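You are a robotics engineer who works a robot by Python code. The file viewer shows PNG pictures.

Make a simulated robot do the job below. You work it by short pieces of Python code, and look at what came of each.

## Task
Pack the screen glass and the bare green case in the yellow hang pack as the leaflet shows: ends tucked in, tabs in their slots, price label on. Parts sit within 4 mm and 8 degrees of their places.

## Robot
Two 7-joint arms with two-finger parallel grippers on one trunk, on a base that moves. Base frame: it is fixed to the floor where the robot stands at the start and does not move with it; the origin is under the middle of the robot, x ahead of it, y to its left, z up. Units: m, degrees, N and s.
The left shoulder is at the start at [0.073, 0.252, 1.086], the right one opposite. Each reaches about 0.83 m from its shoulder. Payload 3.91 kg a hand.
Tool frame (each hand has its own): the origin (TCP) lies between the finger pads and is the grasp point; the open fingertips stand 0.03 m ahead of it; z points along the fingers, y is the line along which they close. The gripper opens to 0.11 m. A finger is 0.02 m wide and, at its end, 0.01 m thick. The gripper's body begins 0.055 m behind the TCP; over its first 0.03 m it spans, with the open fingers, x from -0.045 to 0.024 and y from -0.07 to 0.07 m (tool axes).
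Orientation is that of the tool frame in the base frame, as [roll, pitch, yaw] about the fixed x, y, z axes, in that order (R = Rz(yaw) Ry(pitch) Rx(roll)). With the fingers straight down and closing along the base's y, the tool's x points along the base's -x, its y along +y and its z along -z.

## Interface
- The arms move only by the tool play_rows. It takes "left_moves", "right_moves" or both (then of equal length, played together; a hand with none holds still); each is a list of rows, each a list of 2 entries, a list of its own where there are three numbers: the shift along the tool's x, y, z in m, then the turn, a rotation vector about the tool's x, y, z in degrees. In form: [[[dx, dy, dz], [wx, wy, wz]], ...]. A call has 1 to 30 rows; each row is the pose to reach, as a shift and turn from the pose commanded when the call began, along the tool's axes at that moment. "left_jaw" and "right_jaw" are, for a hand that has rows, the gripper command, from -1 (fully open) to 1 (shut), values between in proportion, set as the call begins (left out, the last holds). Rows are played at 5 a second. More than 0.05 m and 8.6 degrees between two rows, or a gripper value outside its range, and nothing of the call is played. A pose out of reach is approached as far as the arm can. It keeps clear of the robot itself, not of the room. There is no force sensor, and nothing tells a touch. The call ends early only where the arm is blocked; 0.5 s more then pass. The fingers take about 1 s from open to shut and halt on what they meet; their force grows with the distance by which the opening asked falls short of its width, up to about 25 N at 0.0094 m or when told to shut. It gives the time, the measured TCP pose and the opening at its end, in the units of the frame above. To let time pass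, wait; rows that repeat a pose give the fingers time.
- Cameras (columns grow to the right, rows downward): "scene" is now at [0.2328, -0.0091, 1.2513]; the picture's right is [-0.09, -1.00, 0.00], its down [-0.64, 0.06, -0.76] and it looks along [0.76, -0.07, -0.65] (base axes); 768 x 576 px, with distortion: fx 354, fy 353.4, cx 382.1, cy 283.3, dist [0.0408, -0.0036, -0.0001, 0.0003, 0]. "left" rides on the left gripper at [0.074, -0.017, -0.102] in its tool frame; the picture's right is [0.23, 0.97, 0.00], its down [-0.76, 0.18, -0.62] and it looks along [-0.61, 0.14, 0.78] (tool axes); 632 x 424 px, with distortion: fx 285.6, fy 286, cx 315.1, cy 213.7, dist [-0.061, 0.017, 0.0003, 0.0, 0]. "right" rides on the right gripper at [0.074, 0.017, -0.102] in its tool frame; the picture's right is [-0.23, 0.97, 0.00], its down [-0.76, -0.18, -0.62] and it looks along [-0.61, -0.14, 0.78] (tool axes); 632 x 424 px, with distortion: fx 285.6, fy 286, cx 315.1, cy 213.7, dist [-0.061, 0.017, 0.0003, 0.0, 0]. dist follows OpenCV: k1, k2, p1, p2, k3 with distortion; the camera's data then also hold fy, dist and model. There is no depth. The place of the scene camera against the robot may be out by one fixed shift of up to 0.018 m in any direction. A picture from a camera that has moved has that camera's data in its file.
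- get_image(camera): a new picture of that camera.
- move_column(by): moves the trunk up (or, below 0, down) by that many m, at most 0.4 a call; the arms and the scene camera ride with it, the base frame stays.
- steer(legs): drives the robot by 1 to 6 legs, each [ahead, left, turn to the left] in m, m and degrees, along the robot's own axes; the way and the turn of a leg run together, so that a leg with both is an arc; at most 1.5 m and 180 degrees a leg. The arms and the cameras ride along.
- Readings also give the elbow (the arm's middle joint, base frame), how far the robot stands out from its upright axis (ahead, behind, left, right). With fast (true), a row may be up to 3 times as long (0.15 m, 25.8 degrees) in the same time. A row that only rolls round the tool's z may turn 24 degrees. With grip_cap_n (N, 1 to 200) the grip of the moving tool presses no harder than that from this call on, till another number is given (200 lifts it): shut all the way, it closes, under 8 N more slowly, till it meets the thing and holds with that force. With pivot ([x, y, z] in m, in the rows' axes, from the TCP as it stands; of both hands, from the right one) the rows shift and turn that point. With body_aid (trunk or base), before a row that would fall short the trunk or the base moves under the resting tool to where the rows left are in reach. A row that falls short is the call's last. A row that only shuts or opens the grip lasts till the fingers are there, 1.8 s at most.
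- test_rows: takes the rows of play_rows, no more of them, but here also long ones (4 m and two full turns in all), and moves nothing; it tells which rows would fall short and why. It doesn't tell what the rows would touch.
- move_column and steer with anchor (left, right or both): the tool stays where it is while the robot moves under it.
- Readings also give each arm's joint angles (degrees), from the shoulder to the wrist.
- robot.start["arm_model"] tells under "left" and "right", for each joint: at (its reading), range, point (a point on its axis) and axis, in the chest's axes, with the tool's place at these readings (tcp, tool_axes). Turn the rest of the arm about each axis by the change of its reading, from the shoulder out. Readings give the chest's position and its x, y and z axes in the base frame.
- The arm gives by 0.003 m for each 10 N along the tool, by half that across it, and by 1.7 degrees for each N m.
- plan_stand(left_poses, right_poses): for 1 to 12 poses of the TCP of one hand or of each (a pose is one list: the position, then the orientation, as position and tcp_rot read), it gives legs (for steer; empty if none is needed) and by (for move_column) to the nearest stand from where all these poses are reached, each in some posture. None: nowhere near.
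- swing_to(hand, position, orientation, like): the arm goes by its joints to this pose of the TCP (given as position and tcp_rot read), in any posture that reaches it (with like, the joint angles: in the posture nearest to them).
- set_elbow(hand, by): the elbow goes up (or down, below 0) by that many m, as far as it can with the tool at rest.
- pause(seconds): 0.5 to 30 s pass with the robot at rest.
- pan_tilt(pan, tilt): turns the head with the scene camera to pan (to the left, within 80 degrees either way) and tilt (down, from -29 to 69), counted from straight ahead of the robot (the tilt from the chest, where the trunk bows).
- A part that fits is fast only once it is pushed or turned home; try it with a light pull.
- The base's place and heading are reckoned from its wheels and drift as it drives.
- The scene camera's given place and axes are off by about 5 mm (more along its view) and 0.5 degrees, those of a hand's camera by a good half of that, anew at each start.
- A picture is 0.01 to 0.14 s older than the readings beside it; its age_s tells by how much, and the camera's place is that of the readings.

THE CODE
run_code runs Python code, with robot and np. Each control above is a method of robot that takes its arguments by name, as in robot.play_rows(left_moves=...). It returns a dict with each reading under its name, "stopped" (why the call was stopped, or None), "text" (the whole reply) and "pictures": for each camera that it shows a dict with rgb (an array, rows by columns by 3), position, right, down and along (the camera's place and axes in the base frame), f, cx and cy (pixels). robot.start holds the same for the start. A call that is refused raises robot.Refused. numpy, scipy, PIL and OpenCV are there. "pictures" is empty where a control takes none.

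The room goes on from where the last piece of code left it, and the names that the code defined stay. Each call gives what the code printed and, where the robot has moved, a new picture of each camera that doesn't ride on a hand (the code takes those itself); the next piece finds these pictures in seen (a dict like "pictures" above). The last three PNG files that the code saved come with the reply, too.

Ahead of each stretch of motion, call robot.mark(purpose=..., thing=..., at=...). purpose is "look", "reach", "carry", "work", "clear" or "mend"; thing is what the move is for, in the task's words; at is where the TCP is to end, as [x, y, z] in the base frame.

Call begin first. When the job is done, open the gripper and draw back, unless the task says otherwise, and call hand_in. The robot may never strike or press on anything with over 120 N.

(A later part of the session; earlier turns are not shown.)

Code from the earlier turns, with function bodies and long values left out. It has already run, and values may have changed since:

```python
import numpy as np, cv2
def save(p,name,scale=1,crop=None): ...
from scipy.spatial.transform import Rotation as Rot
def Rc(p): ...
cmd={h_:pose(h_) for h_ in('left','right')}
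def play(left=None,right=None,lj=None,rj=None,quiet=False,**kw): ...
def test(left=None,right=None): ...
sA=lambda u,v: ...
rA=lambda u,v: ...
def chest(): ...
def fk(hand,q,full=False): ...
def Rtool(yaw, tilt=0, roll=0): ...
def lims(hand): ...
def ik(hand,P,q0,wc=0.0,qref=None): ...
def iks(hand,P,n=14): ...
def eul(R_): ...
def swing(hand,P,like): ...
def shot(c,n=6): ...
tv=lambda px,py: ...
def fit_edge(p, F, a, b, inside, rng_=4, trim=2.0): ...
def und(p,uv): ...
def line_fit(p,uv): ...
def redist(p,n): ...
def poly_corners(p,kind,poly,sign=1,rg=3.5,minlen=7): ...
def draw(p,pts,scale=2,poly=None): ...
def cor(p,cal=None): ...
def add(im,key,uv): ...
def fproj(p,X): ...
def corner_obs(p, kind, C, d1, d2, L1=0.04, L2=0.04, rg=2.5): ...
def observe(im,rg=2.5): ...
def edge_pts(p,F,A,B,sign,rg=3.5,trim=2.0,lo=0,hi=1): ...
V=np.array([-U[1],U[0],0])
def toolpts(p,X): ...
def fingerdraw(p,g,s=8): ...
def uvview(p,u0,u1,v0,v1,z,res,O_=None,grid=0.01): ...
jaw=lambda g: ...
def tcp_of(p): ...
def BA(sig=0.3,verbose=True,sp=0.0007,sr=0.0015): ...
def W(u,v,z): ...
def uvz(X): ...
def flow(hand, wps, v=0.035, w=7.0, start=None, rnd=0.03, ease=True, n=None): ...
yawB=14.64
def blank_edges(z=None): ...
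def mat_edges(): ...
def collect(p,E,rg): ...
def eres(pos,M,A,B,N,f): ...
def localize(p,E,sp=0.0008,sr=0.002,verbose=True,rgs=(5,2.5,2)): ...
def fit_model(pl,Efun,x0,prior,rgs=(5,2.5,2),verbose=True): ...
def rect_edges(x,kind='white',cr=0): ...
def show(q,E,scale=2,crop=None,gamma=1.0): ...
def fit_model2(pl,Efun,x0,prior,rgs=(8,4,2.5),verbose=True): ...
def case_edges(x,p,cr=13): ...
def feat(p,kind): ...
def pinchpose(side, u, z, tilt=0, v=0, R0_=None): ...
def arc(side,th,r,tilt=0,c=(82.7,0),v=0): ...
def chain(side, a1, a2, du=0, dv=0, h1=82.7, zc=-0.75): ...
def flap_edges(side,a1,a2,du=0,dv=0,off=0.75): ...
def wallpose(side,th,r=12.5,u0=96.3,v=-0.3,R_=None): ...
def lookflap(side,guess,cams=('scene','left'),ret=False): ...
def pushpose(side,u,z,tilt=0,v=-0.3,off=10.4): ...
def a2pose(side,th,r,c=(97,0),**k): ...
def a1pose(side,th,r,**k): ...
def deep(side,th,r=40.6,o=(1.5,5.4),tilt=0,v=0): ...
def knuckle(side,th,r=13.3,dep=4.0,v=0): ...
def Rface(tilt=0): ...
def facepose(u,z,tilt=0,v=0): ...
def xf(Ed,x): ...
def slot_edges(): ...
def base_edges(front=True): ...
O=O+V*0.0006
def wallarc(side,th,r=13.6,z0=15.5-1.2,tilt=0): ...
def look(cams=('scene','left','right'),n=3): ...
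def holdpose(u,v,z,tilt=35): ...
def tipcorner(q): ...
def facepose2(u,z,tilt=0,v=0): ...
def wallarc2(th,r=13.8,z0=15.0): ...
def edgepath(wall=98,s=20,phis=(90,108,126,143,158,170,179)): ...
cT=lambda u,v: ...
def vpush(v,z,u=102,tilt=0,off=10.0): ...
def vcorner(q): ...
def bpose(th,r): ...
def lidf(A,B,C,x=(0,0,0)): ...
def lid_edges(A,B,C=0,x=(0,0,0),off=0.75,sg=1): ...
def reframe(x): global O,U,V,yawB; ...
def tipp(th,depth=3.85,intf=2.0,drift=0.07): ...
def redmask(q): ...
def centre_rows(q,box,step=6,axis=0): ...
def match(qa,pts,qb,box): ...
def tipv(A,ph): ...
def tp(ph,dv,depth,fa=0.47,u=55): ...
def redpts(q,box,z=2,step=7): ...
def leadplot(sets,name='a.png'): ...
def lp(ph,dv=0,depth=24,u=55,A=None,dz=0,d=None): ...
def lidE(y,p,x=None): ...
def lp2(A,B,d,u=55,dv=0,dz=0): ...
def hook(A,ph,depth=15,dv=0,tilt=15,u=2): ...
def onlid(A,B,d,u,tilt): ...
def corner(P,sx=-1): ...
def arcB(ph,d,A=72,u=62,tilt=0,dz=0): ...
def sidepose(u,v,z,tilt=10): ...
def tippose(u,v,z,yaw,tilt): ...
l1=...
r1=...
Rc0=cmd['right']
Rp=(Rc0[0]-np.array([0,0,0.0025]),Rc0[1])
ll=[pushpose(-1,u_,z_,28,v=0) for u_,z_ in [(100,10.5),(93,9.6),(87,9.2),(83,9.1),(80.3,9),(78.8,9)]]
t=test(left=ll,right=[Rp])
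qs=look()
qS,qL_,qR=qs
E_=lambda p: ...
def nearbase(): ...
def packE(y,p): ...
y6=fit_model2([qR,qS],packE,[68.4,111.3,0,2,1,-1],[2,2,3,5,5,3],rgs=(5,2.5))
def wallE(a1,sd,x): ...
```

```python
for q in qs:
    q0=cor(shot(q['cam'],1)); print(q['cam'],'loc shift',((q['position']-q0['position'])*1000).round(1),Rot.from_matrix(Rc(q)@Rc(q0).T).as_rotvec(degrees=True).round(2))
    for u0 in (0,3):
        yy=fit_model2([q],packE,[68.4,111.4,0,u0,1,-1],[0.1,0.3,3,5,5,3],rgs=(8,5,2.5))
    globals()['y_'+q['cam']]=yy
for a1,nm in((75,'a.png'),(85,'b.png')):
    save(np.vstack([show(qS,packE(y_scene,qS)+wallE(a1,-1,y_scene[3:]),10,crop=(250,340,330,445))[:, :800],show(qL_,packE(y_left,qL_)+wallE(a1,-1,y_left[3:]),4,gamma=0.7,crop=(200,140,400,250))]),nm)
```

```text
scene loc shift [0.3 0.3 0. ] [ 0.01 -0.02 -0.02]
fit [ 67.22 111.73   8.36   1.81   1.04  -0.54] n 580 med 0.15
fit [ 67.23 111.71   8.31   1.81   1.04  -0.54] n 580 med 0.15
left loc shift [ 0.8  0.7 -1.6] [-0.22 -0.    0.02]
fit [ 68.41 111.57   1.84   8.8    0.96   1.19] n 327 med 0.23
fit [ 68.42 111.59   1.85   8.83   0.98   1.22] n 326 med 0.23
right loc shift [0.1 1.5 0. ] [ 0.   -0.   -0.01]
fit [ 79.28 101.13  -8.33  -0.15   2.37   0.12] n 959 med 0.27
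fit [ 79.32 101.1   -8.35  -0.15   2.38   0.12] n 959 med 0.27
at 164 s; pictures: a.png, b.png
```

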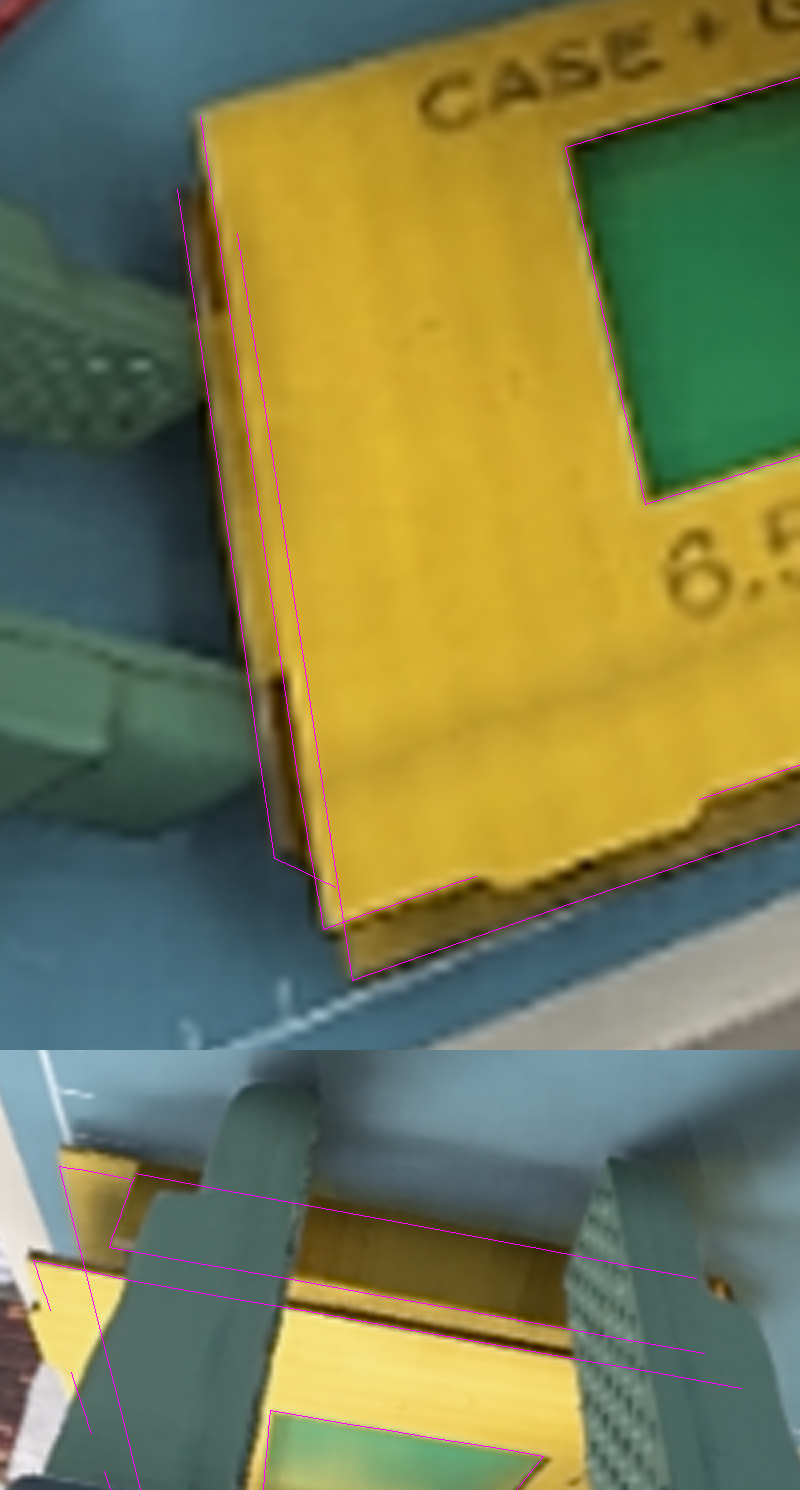

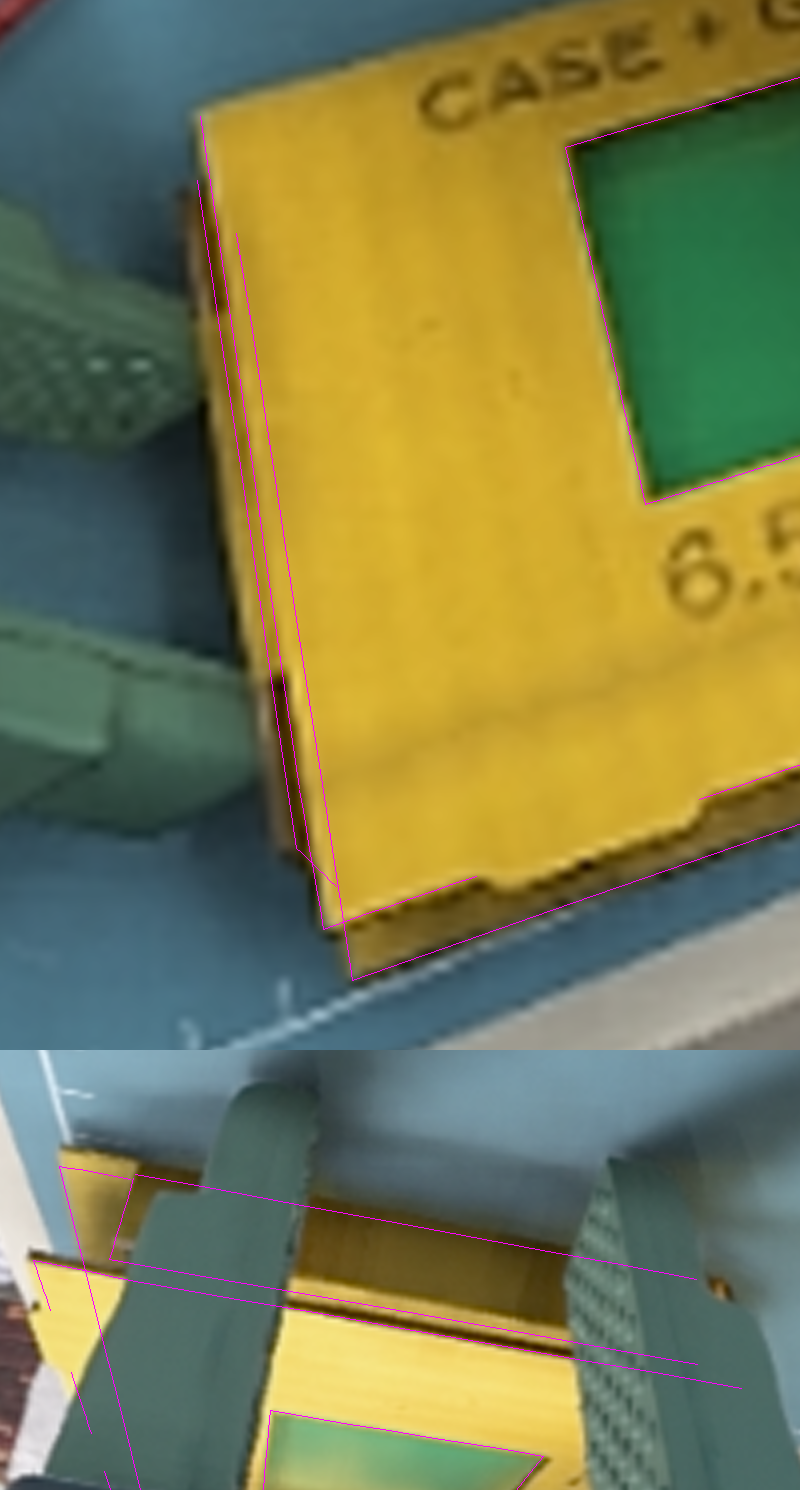

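```python
reframe(y_scene[3:]); print(O,yawB)
Pl=redpts(qS,(150,300,275,400)); i=np.argsort(Pl[:,1])[:3]; print('lead nearest',Pl[i])
print(corner(cmd['right']),corner(cmd['left']))
Rc0=cmd['right']
def rsh(dv,dz,P=None):
    P=Rc0 if P is None else P
    return (P[0]+V*dv/1000+np.array([0,0,dz/1000]),P[1])
l1=flow('left',[pushpose(-1,93,14,25,v=1),sidepose(-101,2,27,13),sidepose(-74,2,27,4),sidepose(-65,2,19.5,3)],v=0.016,w=5,rnd=0.008)
print(len(l1)); 
l2=[sidepose(-65,v_,z_,3) for v_,z_ in [(2,16),(1.6,12.5),(1,9),(0.2,6),(-0.6,3.5)]]
r_=[Rc0]*(len(l1)-3)+[rsh(0,1),rsh(0,2),rsh(0,2.3)]+[rsh(0,2.3),rsh(-0.4,2.3),rsh(-1,2.3),rsh(-1.8,2.3),rsh(-2.6,2.3)]
print(test(left=l1+l2,right=r_))
for a_ in l1: print(corner(a_),corner(a_,1))
```

```text
[0.4111 0.0088 0.8617] 11.022493905987174
lead nearest [[-116.4   75.8    0.8]
 [-117.6   76.2    0.8]
 [-115.1   76.8    0.8]]
[ 59.3 -14.6  13.5] [-81.   -1.8   8.8]
8
every row is in reach
[-86.5  -0.6  11. ] [-104.3   -0.7    2. ]
[-93.    1.1  15.8] [-111.4    1.1    7.9]
[-92.2   1.5  21.6] [-111.1    1.5   15.2]
[-91.    1.9  27.3] [-110.4    1.9   22.4]
[-82.    2.   28.6] [-101.7    2.    25.2]
[-69.4   2.   27.9] [-89.3   2.   25.9]
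[-59.4   2.   23.7] [-79.3   2.   22.5]
[-55.   2.  20.] [-75.    2.   18.9]
at 164 s; pictures: scene
```

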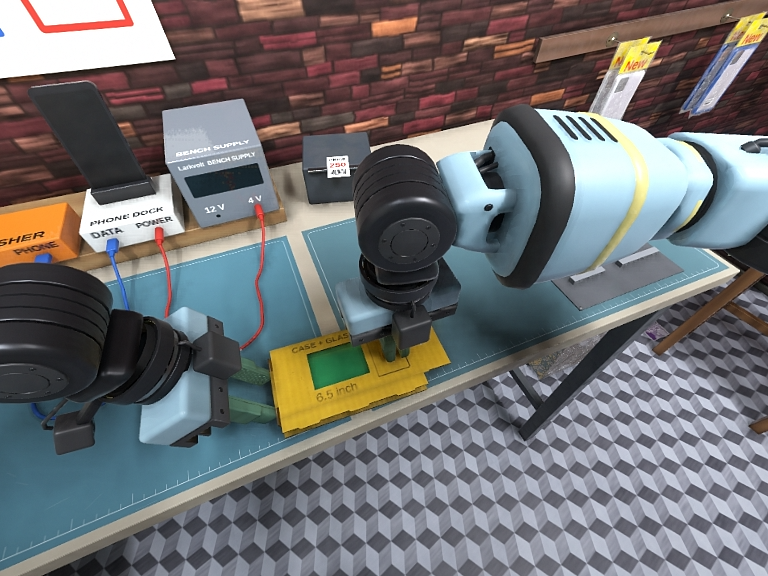

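```python
robot.mark(purpose='reach',thing='tab wall of the yellow hang pack',at=list(map(float,l1[-1][0])))
play(left=l1,right=r_[:len(l1)],lj=jaw(0.0995))
qs=look(); qS,qL_,qR=qs
def fitall(qs,y0,pr=(3,3,10,3,3,2)):
    out={}
    for q in qs:
        try:
            print(q['cam'],end=' '); out[q['cam']]=fit_model2([q],packE,y0,pr,rgs=(6,4,2.5))
        except Exception as e: print('fail',e)
    return out
ys=fitall(qs,[68,111.5,0,0,0,0])
print(vcorner(qL_),vcorner(qR))
save(show(qR,packE(ys['right'],qR),2,gamma=0.8),'r.png'); save(show(qL_,packE(ys['left'],qL_),2,gamma=0.8),'l.png'); save(show(qS,packE(ys['scene'],qS),5,crop=(220,270,480,450)),'s.png')
```

```text
left pos [0.3999 0.0743 0.9091] err mm [-0.4 -0.3 -0.9] rot err [ 0.1 -0.1 -0.1] gap 0.0993 q [125.8, 29.0, -101.2, 120.5, 91.1, -77.4, 11.8]
right pos [ 0.4196 -0.0509  0.908 ] err mm [ 1.8 -0.9  1.6] rot err [-0.2 -0.1 -0.1] gap 0.007 q [114.6, 23.4, -89.2, 112.6, 86.2, -90.8, -103.4]
scene fit [ 67.17 112.38   6.29  -0.27  -0.48   0.29] n 491 med 0.1
left fit [ 50.86 126.47  -0.73   0.37  -5.29  -0.74] n 564 med 0.38
right fit [ 60.16 119.66  -2.17  -2.45  -3.99   0.27] n 945 med 0.16
[-55.1   1.9  18.1] [ 58.8 -14.9  15.8]
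at 166 s; pictures: scene, r.png, l.png, s.png
```

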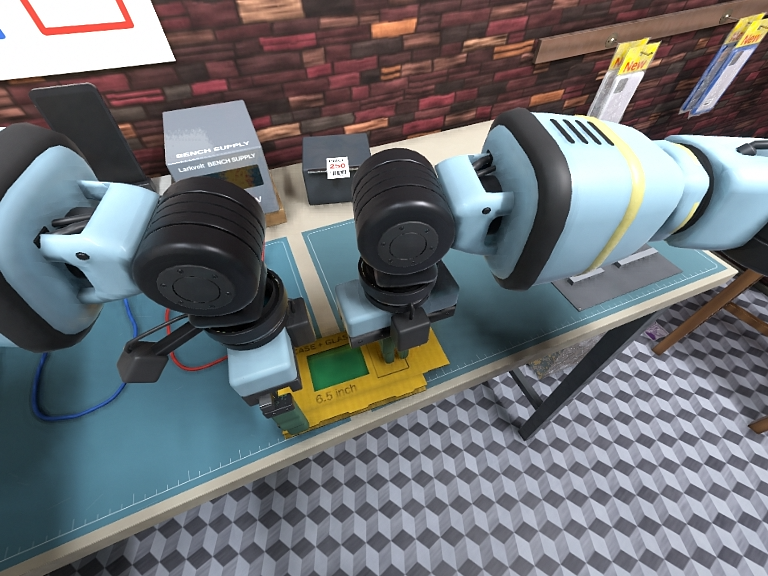

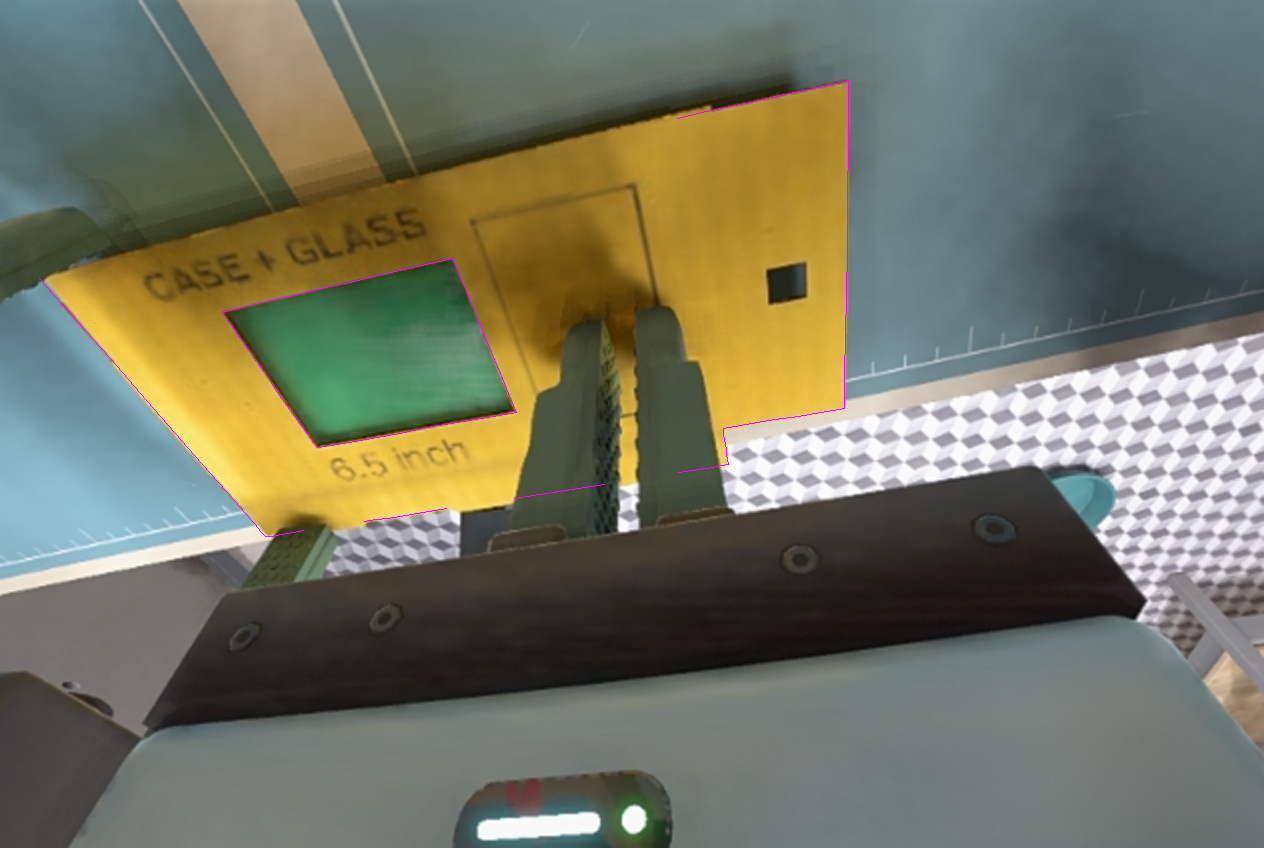

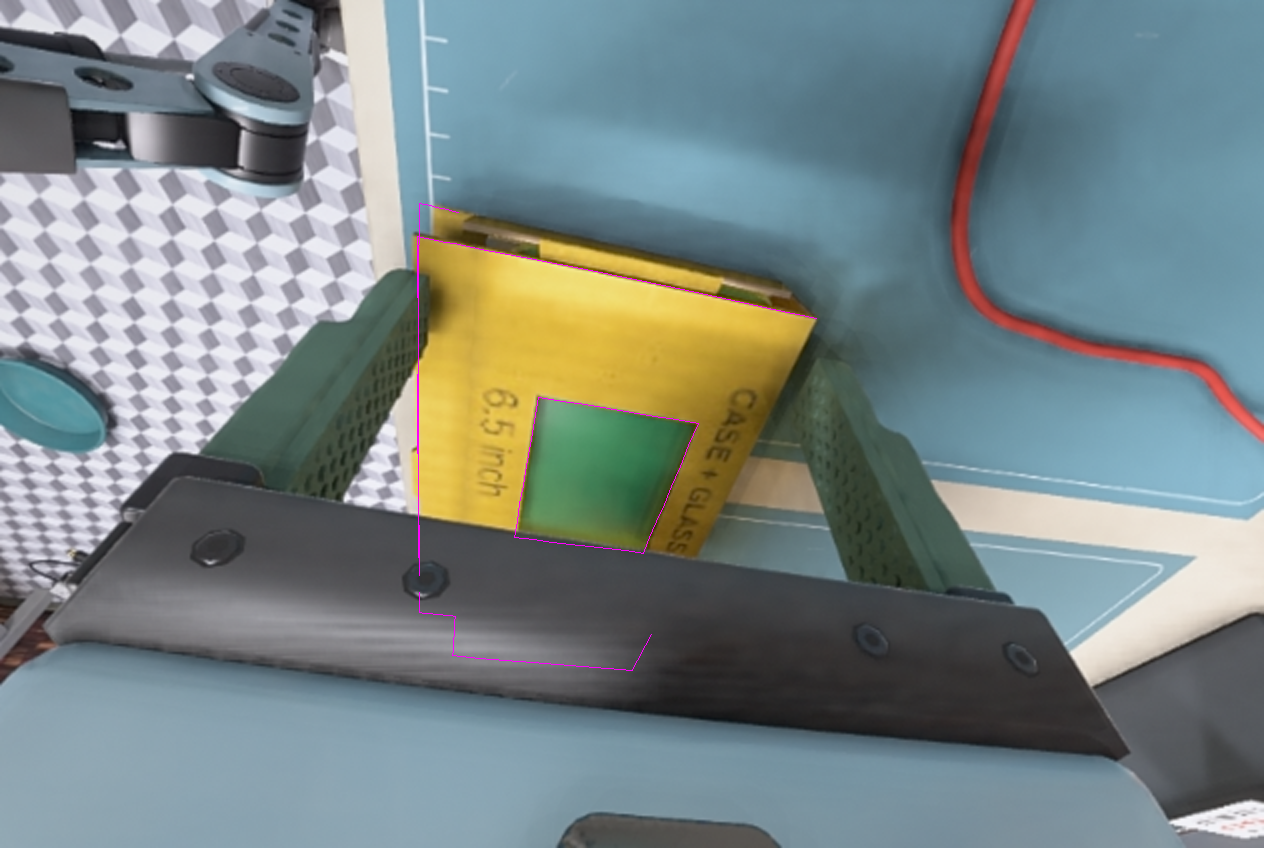

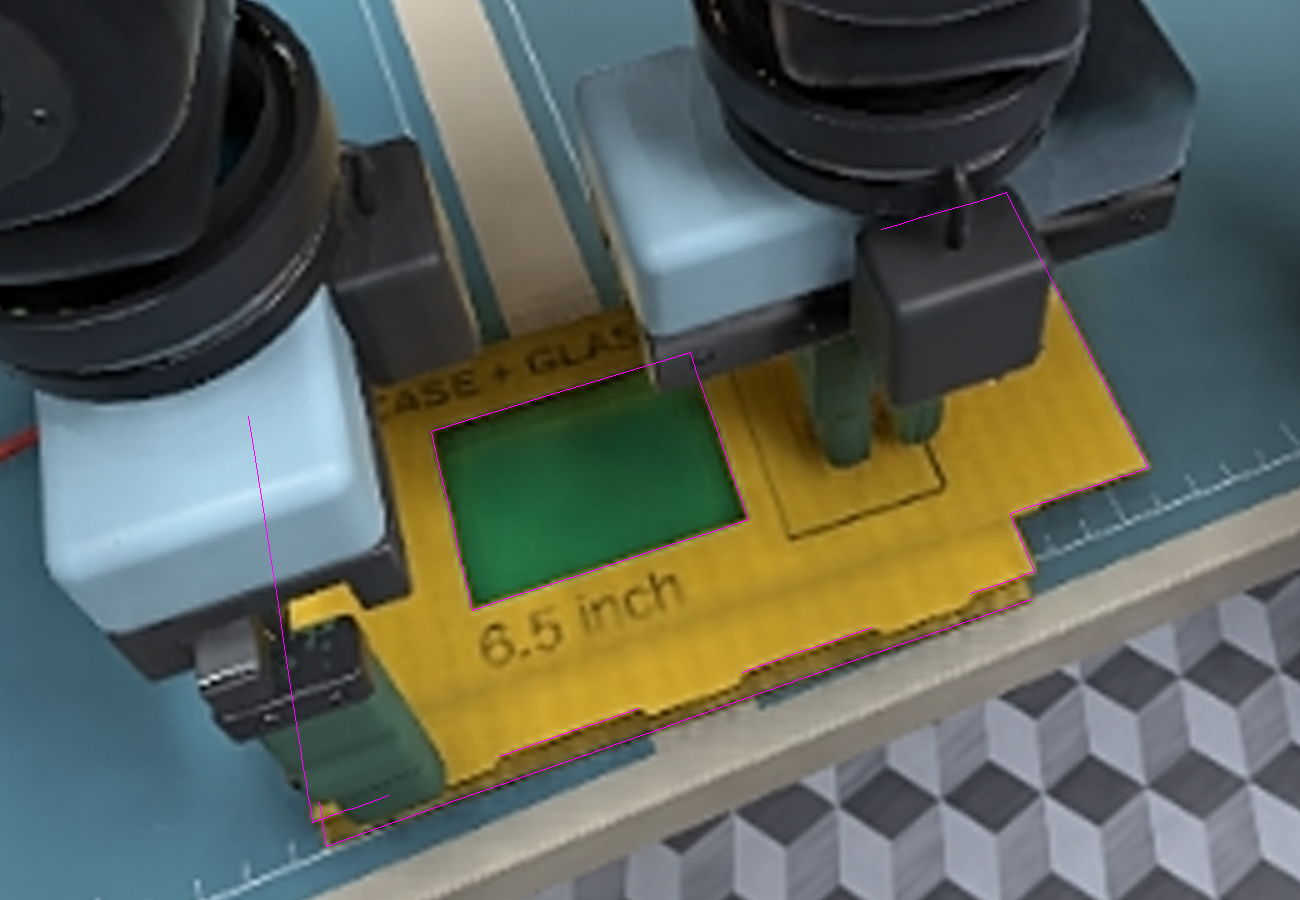

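```python
l2=[sidepose(-65,v_,z_,3) for v_,z_ in [(3.3,18),(3.3,15),(3,12),(2.4,9),(1.6,6.5),(0.8,4.5)]]
r2=[rsh(0,2.3),rsh(0,2.3),rsh(-0.4,2.3),rsh(-1,2.3),rsh(-1.8,2.3),rsh(-2.6,2.3)]
t=test(left=l2,right=r2); assert t.startswith('every')
robot.mark(purpose='work',thing='tab wall of the yellow hang pack (fold down)',at=list(map(float,l2[-1][0])))
play(left=l2,right=r2)
qs=look(); qS,qL_,qR=qs
ys=fitall(qs,[75,103,40,0,0,0],(5,5,15,3,3,2))
print(vcorner(qL_),vcorner(qR))
save(show(qR,packE(ys['right'],qR),2,gamma=0.8),'r.png'); save(show(qL_,[],5,gamma=0.8,crop=(170,80,450,280)),'l.png'); save(show(qS,packE(ys['scene'],qS),5,crop=(220,270,480,450)),'s.png')
```

```text
left pos [0.4006 0.074  0.9047] err mm [ 1.5 -0.3  9.7] rot err [ 0.   1.  -0.2] gap 0.099 q [124.8, 29.0, -101.2, 119.5, 91.4, -77.1, 10.5]
right pos [ 0.4161 -0.0503  0.907 ] err mm [0.8 0.2 0.6] rot err [-0.1 -0.3 -0.1] gap 0.0075 q [114.5, 23.5, -89.3, 113.2, 86.0, -90.7, -103.0]
scene fit [ 70.74 109.34  21.68  -0.17  -0.86   0.04] n 494 med 0.27
left fit [ 53.33 125.69   9.06   1.16  -5.35  -0.4 ] n 583 med 0.27
right fit [ 64.15 116.02  13.53  -2.21  -3.66  -0.1 ] n 937 med 0.19
[-54.8   2.2  12.5] [ 58.6 -16.4  16. ]
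at 168 s; pictures: scene, r.png, l.png, s.png
```

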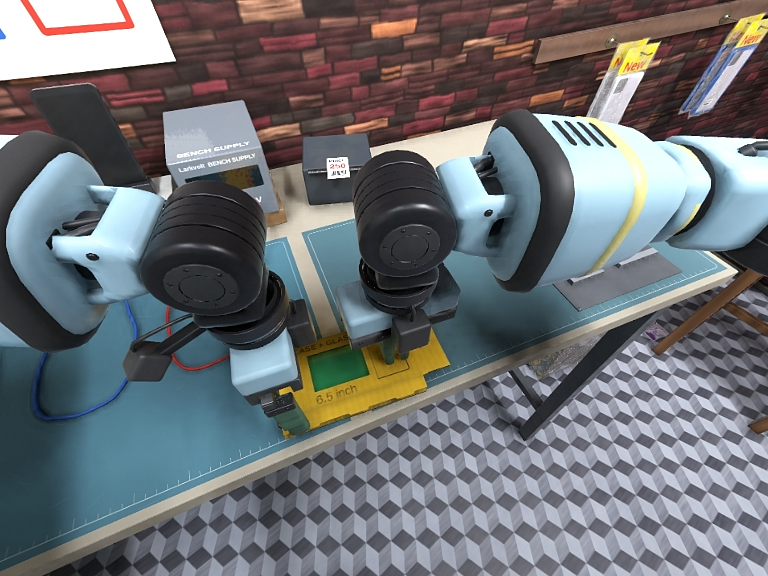

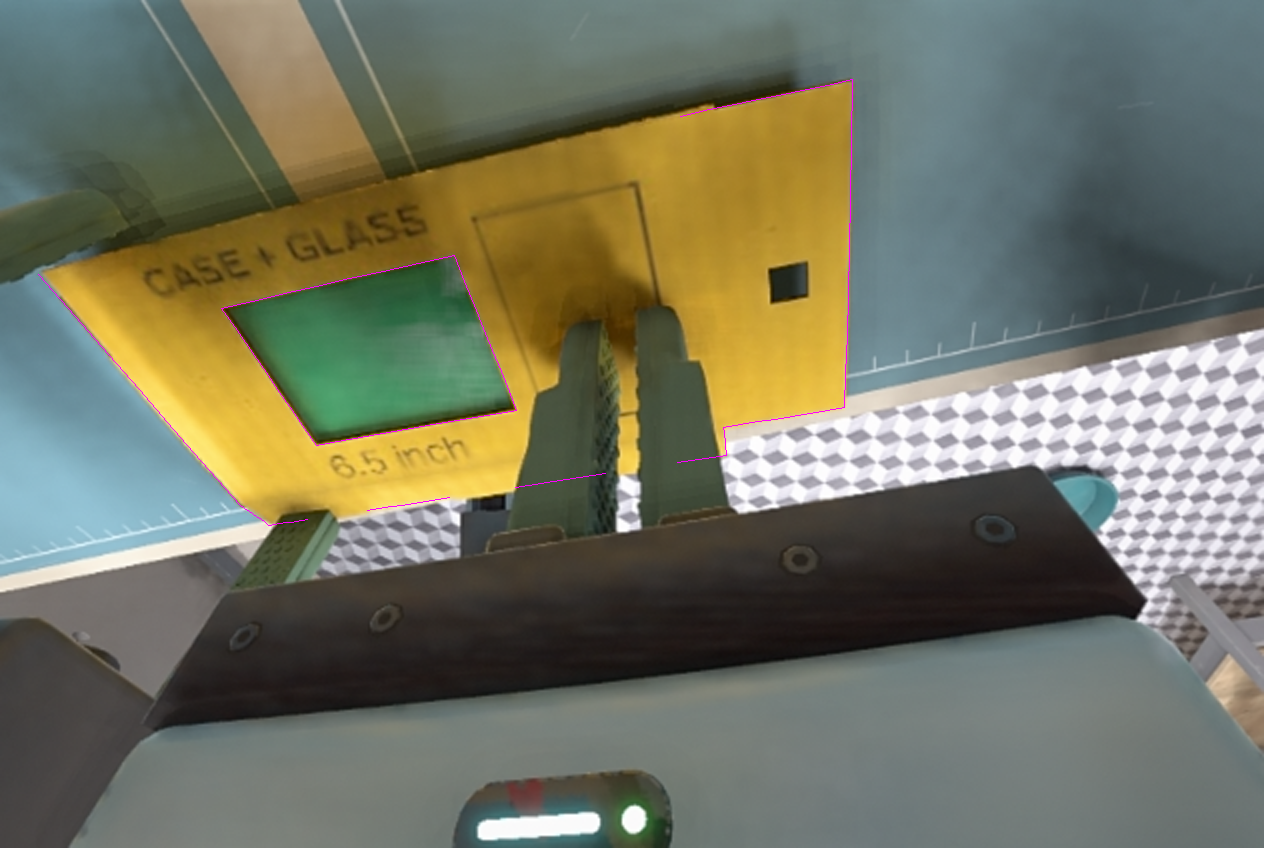

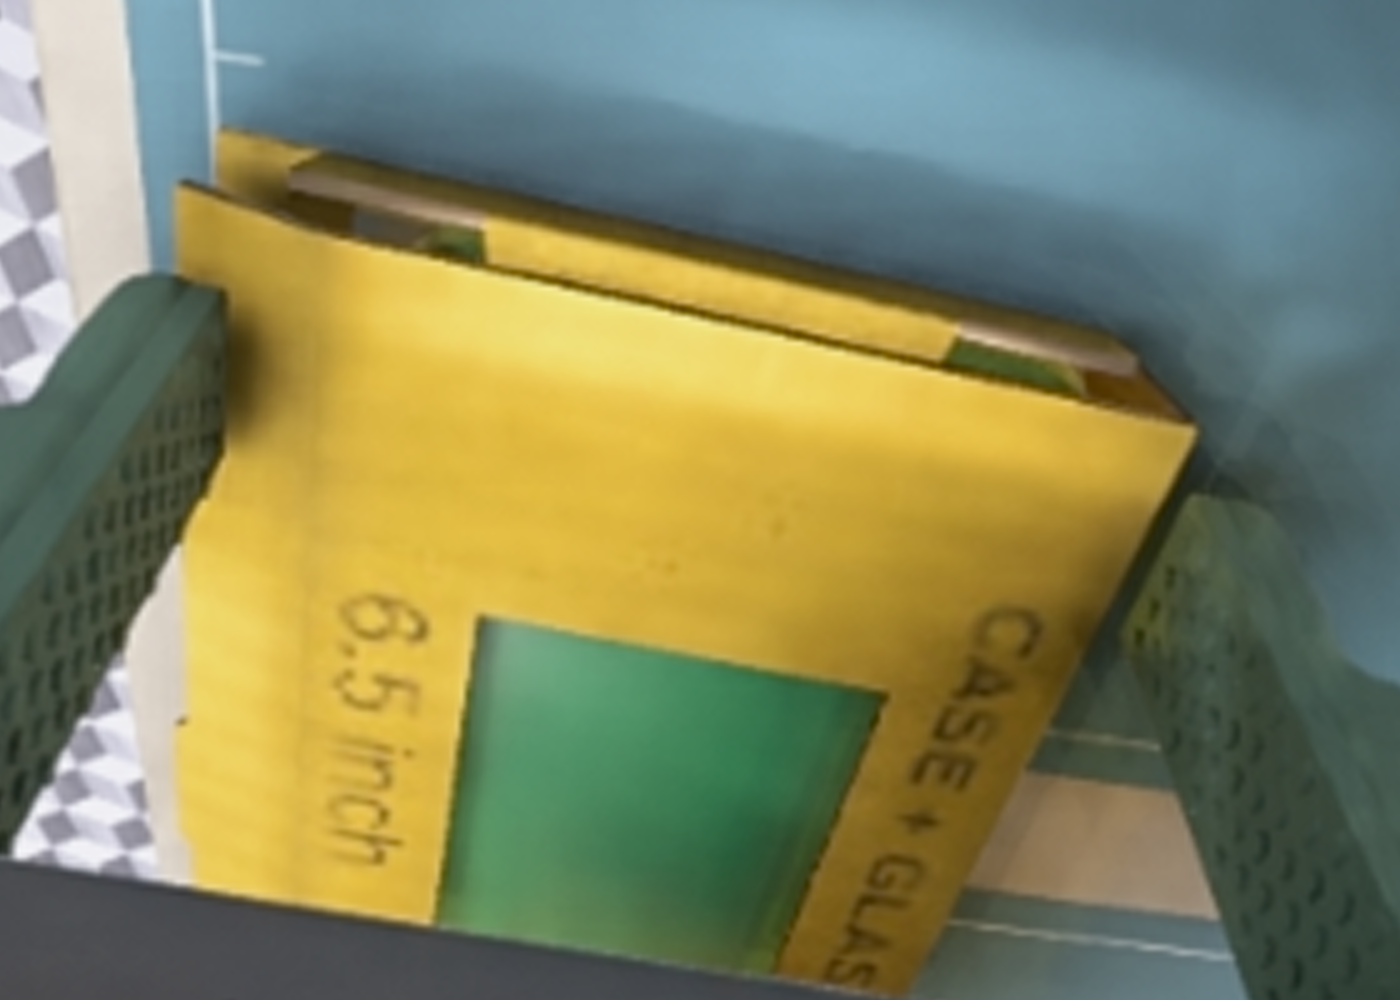

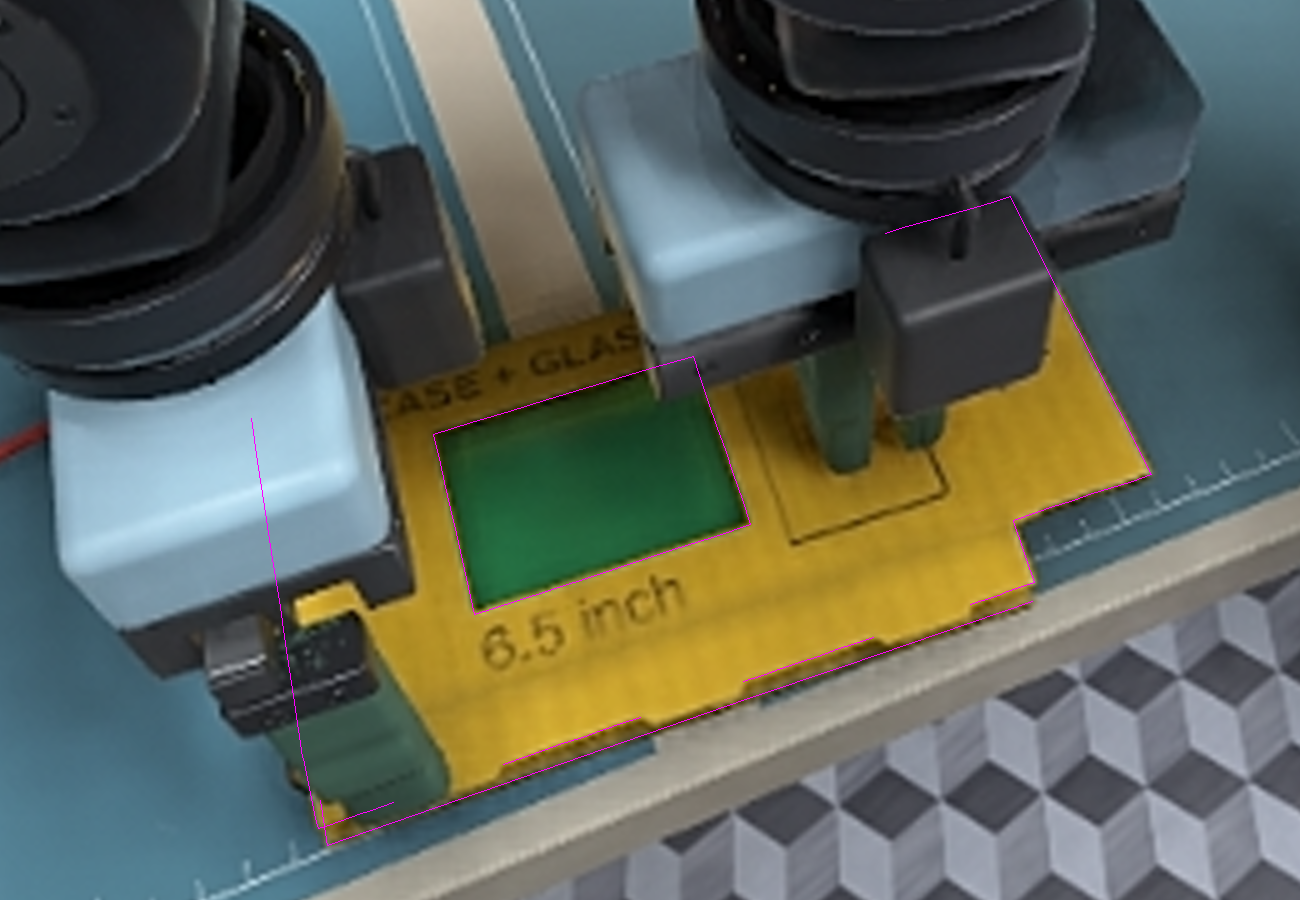

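```python
l3=[sidepose(-65,v_,z_,3) for v_,z_ in [(0.3,2.7),(-0.2,1),(-0.7,-0.7)]]
r3=[rsh(-3,2.3),rsh(-3.3,2.3),rsh(-3.6,2.3)]
t=test(left=l3,right=r3); assert t.startswith('every')
robot.mark(purpose='work',thing='tab wall of the yellow hang pack (fold down)',at=list(map(float,l3[-1][0])))
play(left=l3,right=r3)
qs=look(); qS,qL_,qR=qs
ys=fitall(qs,[72,107,30,0,-1,0],(5,5,15,3,3,2))
print(vcorner(qL_),vcorner(qR))
save(show(qR,packE(ys['right'],qR),2,gamma=0.8),'r.png'); save(show(qL_,[],5,gamma=0.8,crop=(170,80,450,280)),'l.png'); save(show(qS,packE(ys['scene'],qS),5,crop=(220,270,480,450)),'s.png')
```

```text
left pos [0.3936 0.0727 0.8921] err mm [-4.1 -1.3  2.3] rot err [-0.   0.6 -0.5] gap 0.1014 q [123.7, 28.6, -102.3, 120.4, 88.9, -76.2, 12.1]
right pos [ 0.4147 -0.0506  0.9084] err mm [0.4 0.  2. ] rot err [-0.1 -0.2 -0.1] gap 0.0075 q [114.5, 23.6, -89.2, 113.3, 86.2, -90.8, -102.9]
scene fit [ 76.48 103.49  24.02  -0.05  -0.19  -0.74] n 431 med 0.17
left fit [ 66.85 112.69  31.77   0.62  -3.05  -0.93] n 579 med 0.2
right fit [82.78 97.1  34.49 -0.52  1.57 -0.74] n 941 med 0.15
[-54.6  -2.8   0.1] [ 60.  -17.   17.8]
at 169 s; pictures: scene, r.png, l.png, s.png
```

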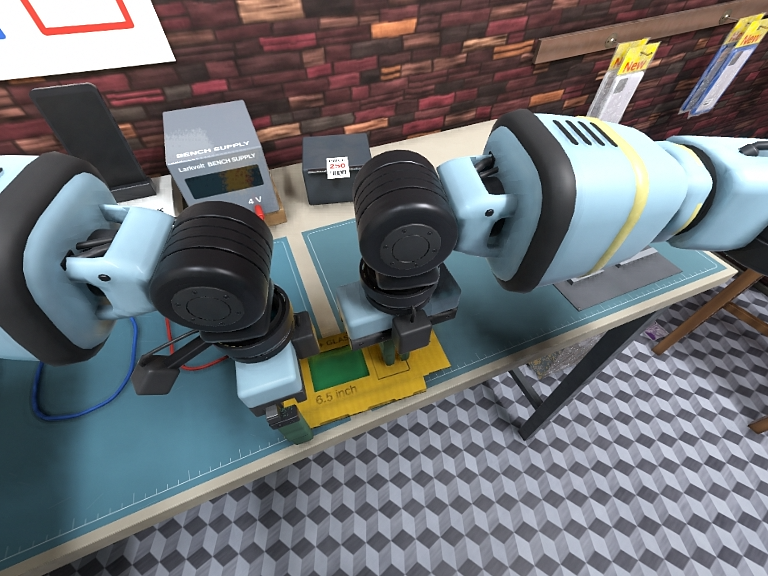

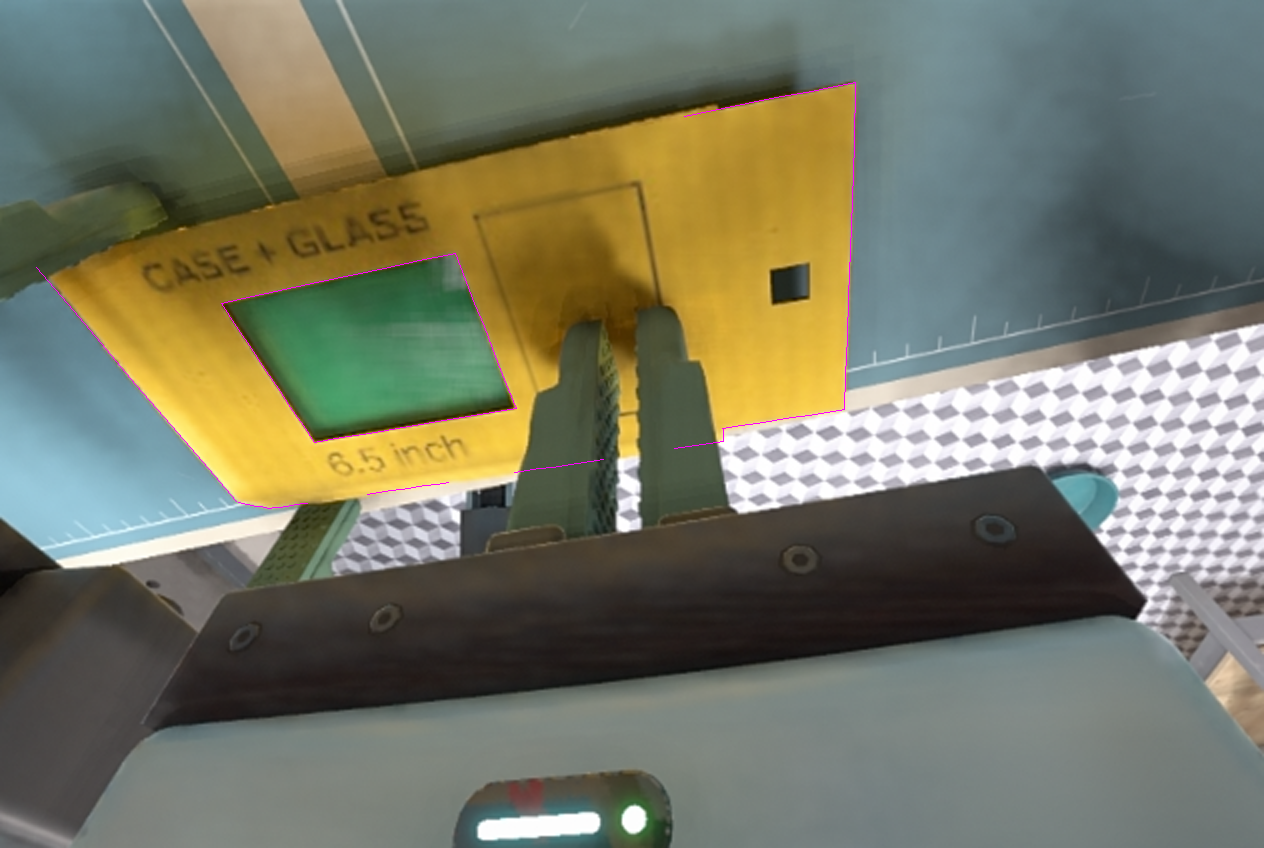

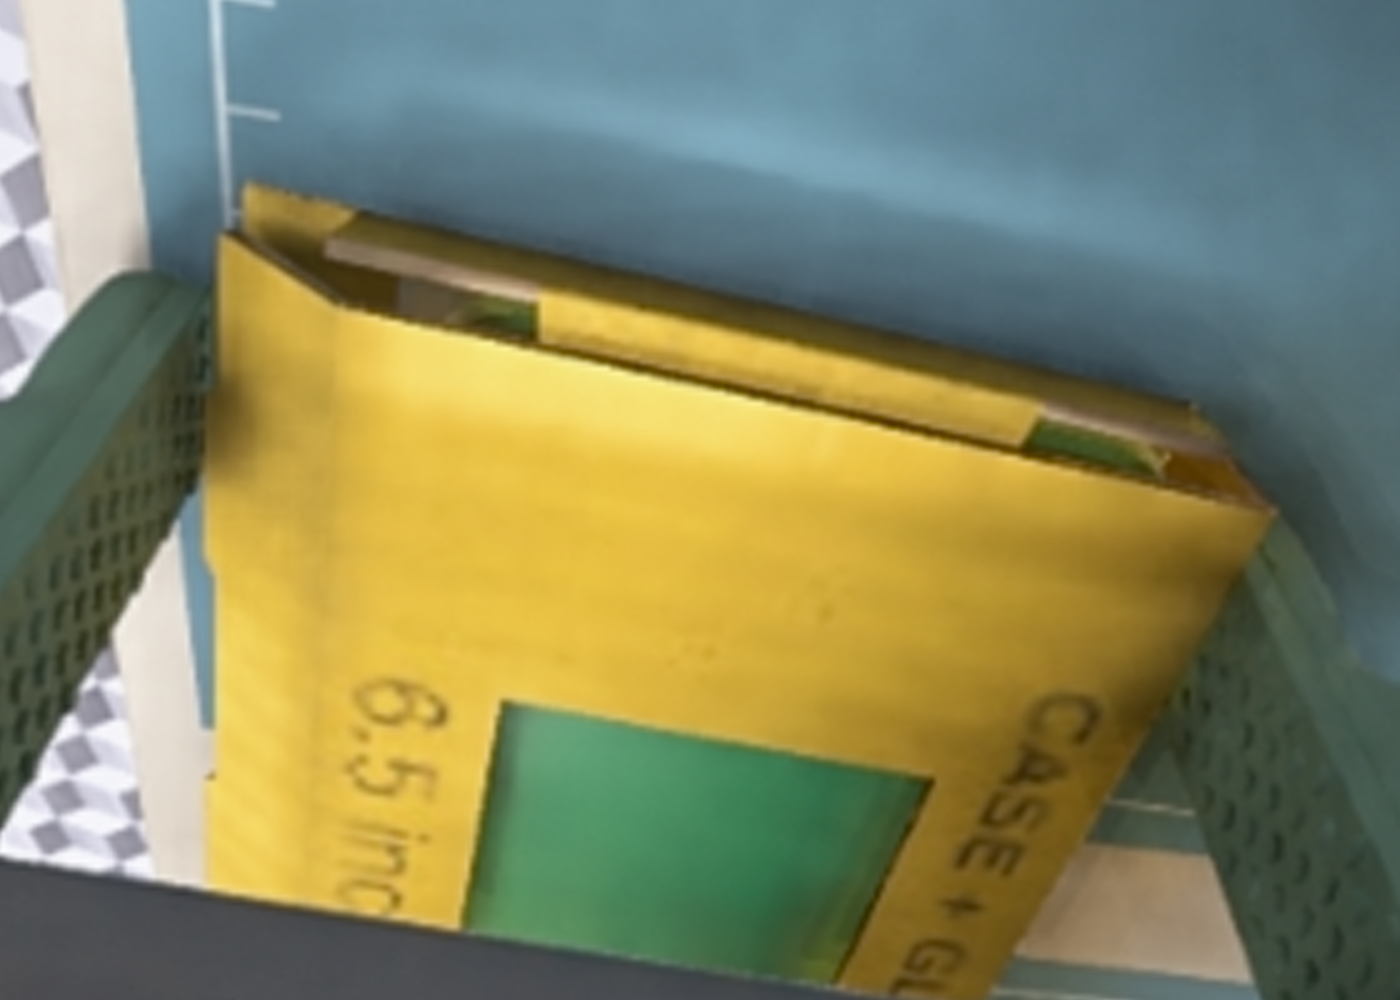

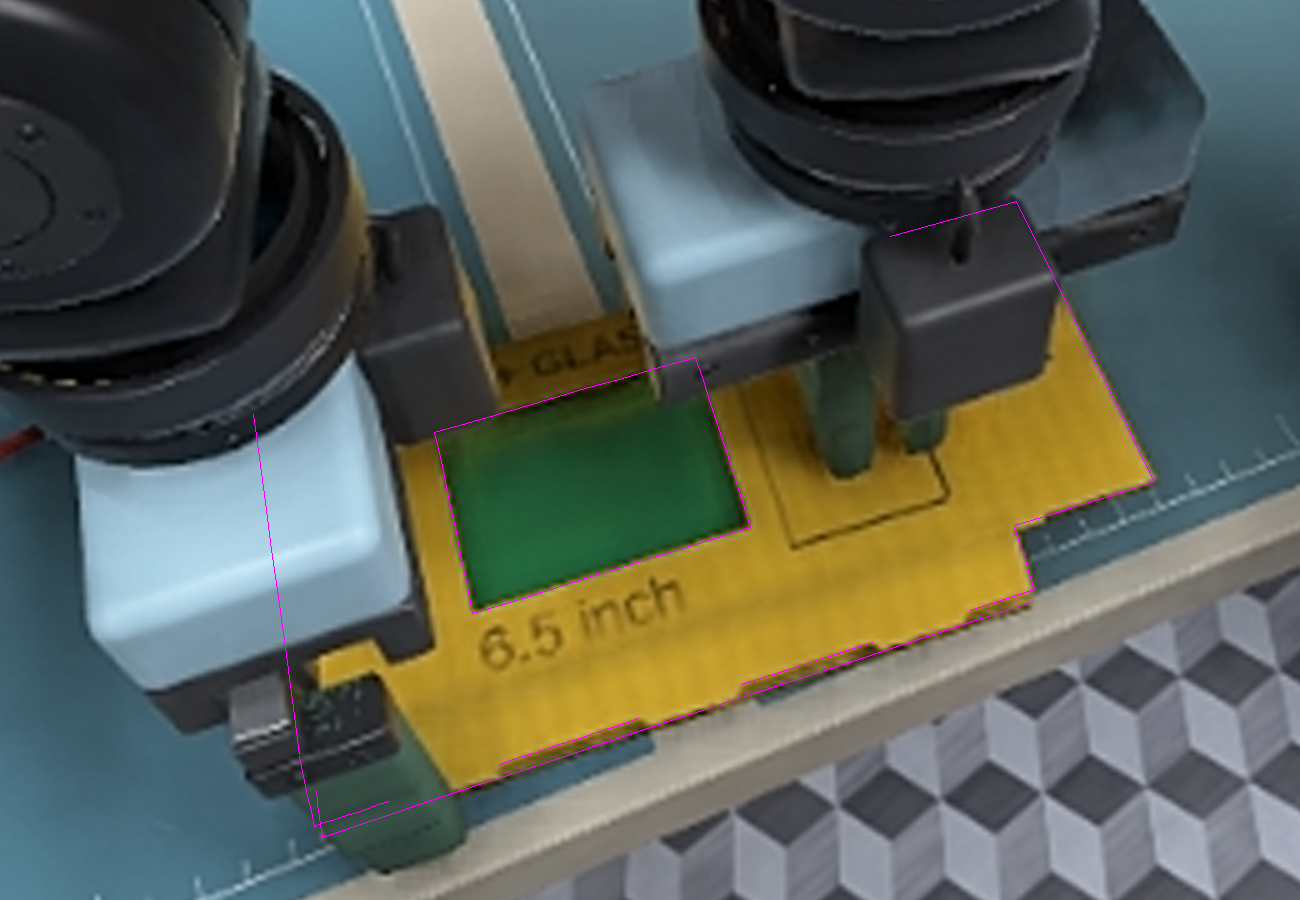

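```python
l4=[sidepose(-65,-2.5,0.8,3),sidepose(-65,-3.2,2,3),sidepose(-65,-3.2,7,2.5),sidepose(-64.5,-3.2,13,1.5),sidepose(-64,-2.2,16.5,0.5)]
t=test(left=l4+[sidepose(-64,0,2,0.5)]); print(t); assert t.startswith('every')
robot.mark(purpose='mend',thing='tab wall of the yellow hang pack (take it again)',at=list(map(float,l4[-1][0])))
play(left=l4,lj=jaw(0.107))
qs=look(); qS,qL_,qR=qs
ys=fitall(qs,[73,106,20,0,0,-0.7],(5,5,15,3,3,2))
print(vcorner(qL_),vcorner(qR))
save(show(qR,packE(ys['right'],qR),2,gamma=0.8),'r.png'); save(show(qL_,packE(ys['left'],qL_),5,gamma=0.8,crop=(170,80,450,280)),'l.png'); save(show(qS,packE(ys['scene'],qS),5,crop=(220,270,480,450)),'s.png')
```

```text
every row is in reach
left pos [0.3953 0.0716 0.9081] err mm [-1.3  0.1  1.1] rot err [-0.2 -0.   0.2] gap 0.1073 q [125.5, 27.1, -101.2, 119.7, 91.6, -79.4, 13.1]
scene fit [ 76.45 103.87  20.82  -0.1   -0.06  -0.78] n 466 med 0.21
left fit [ 56.94 122.78   7.6    1.34  -5.04  -0.71] n 635 med 0.24
right fit [ 64.41 116.11  14.82  -2.05  -4.72  -0.7 ] n 949 med 0.17
[-53.7  -2.3  16. ] [ 58.6 -18.2  15.5]
at 170 s; pictures: scene, r.png, l.png, s.png
```

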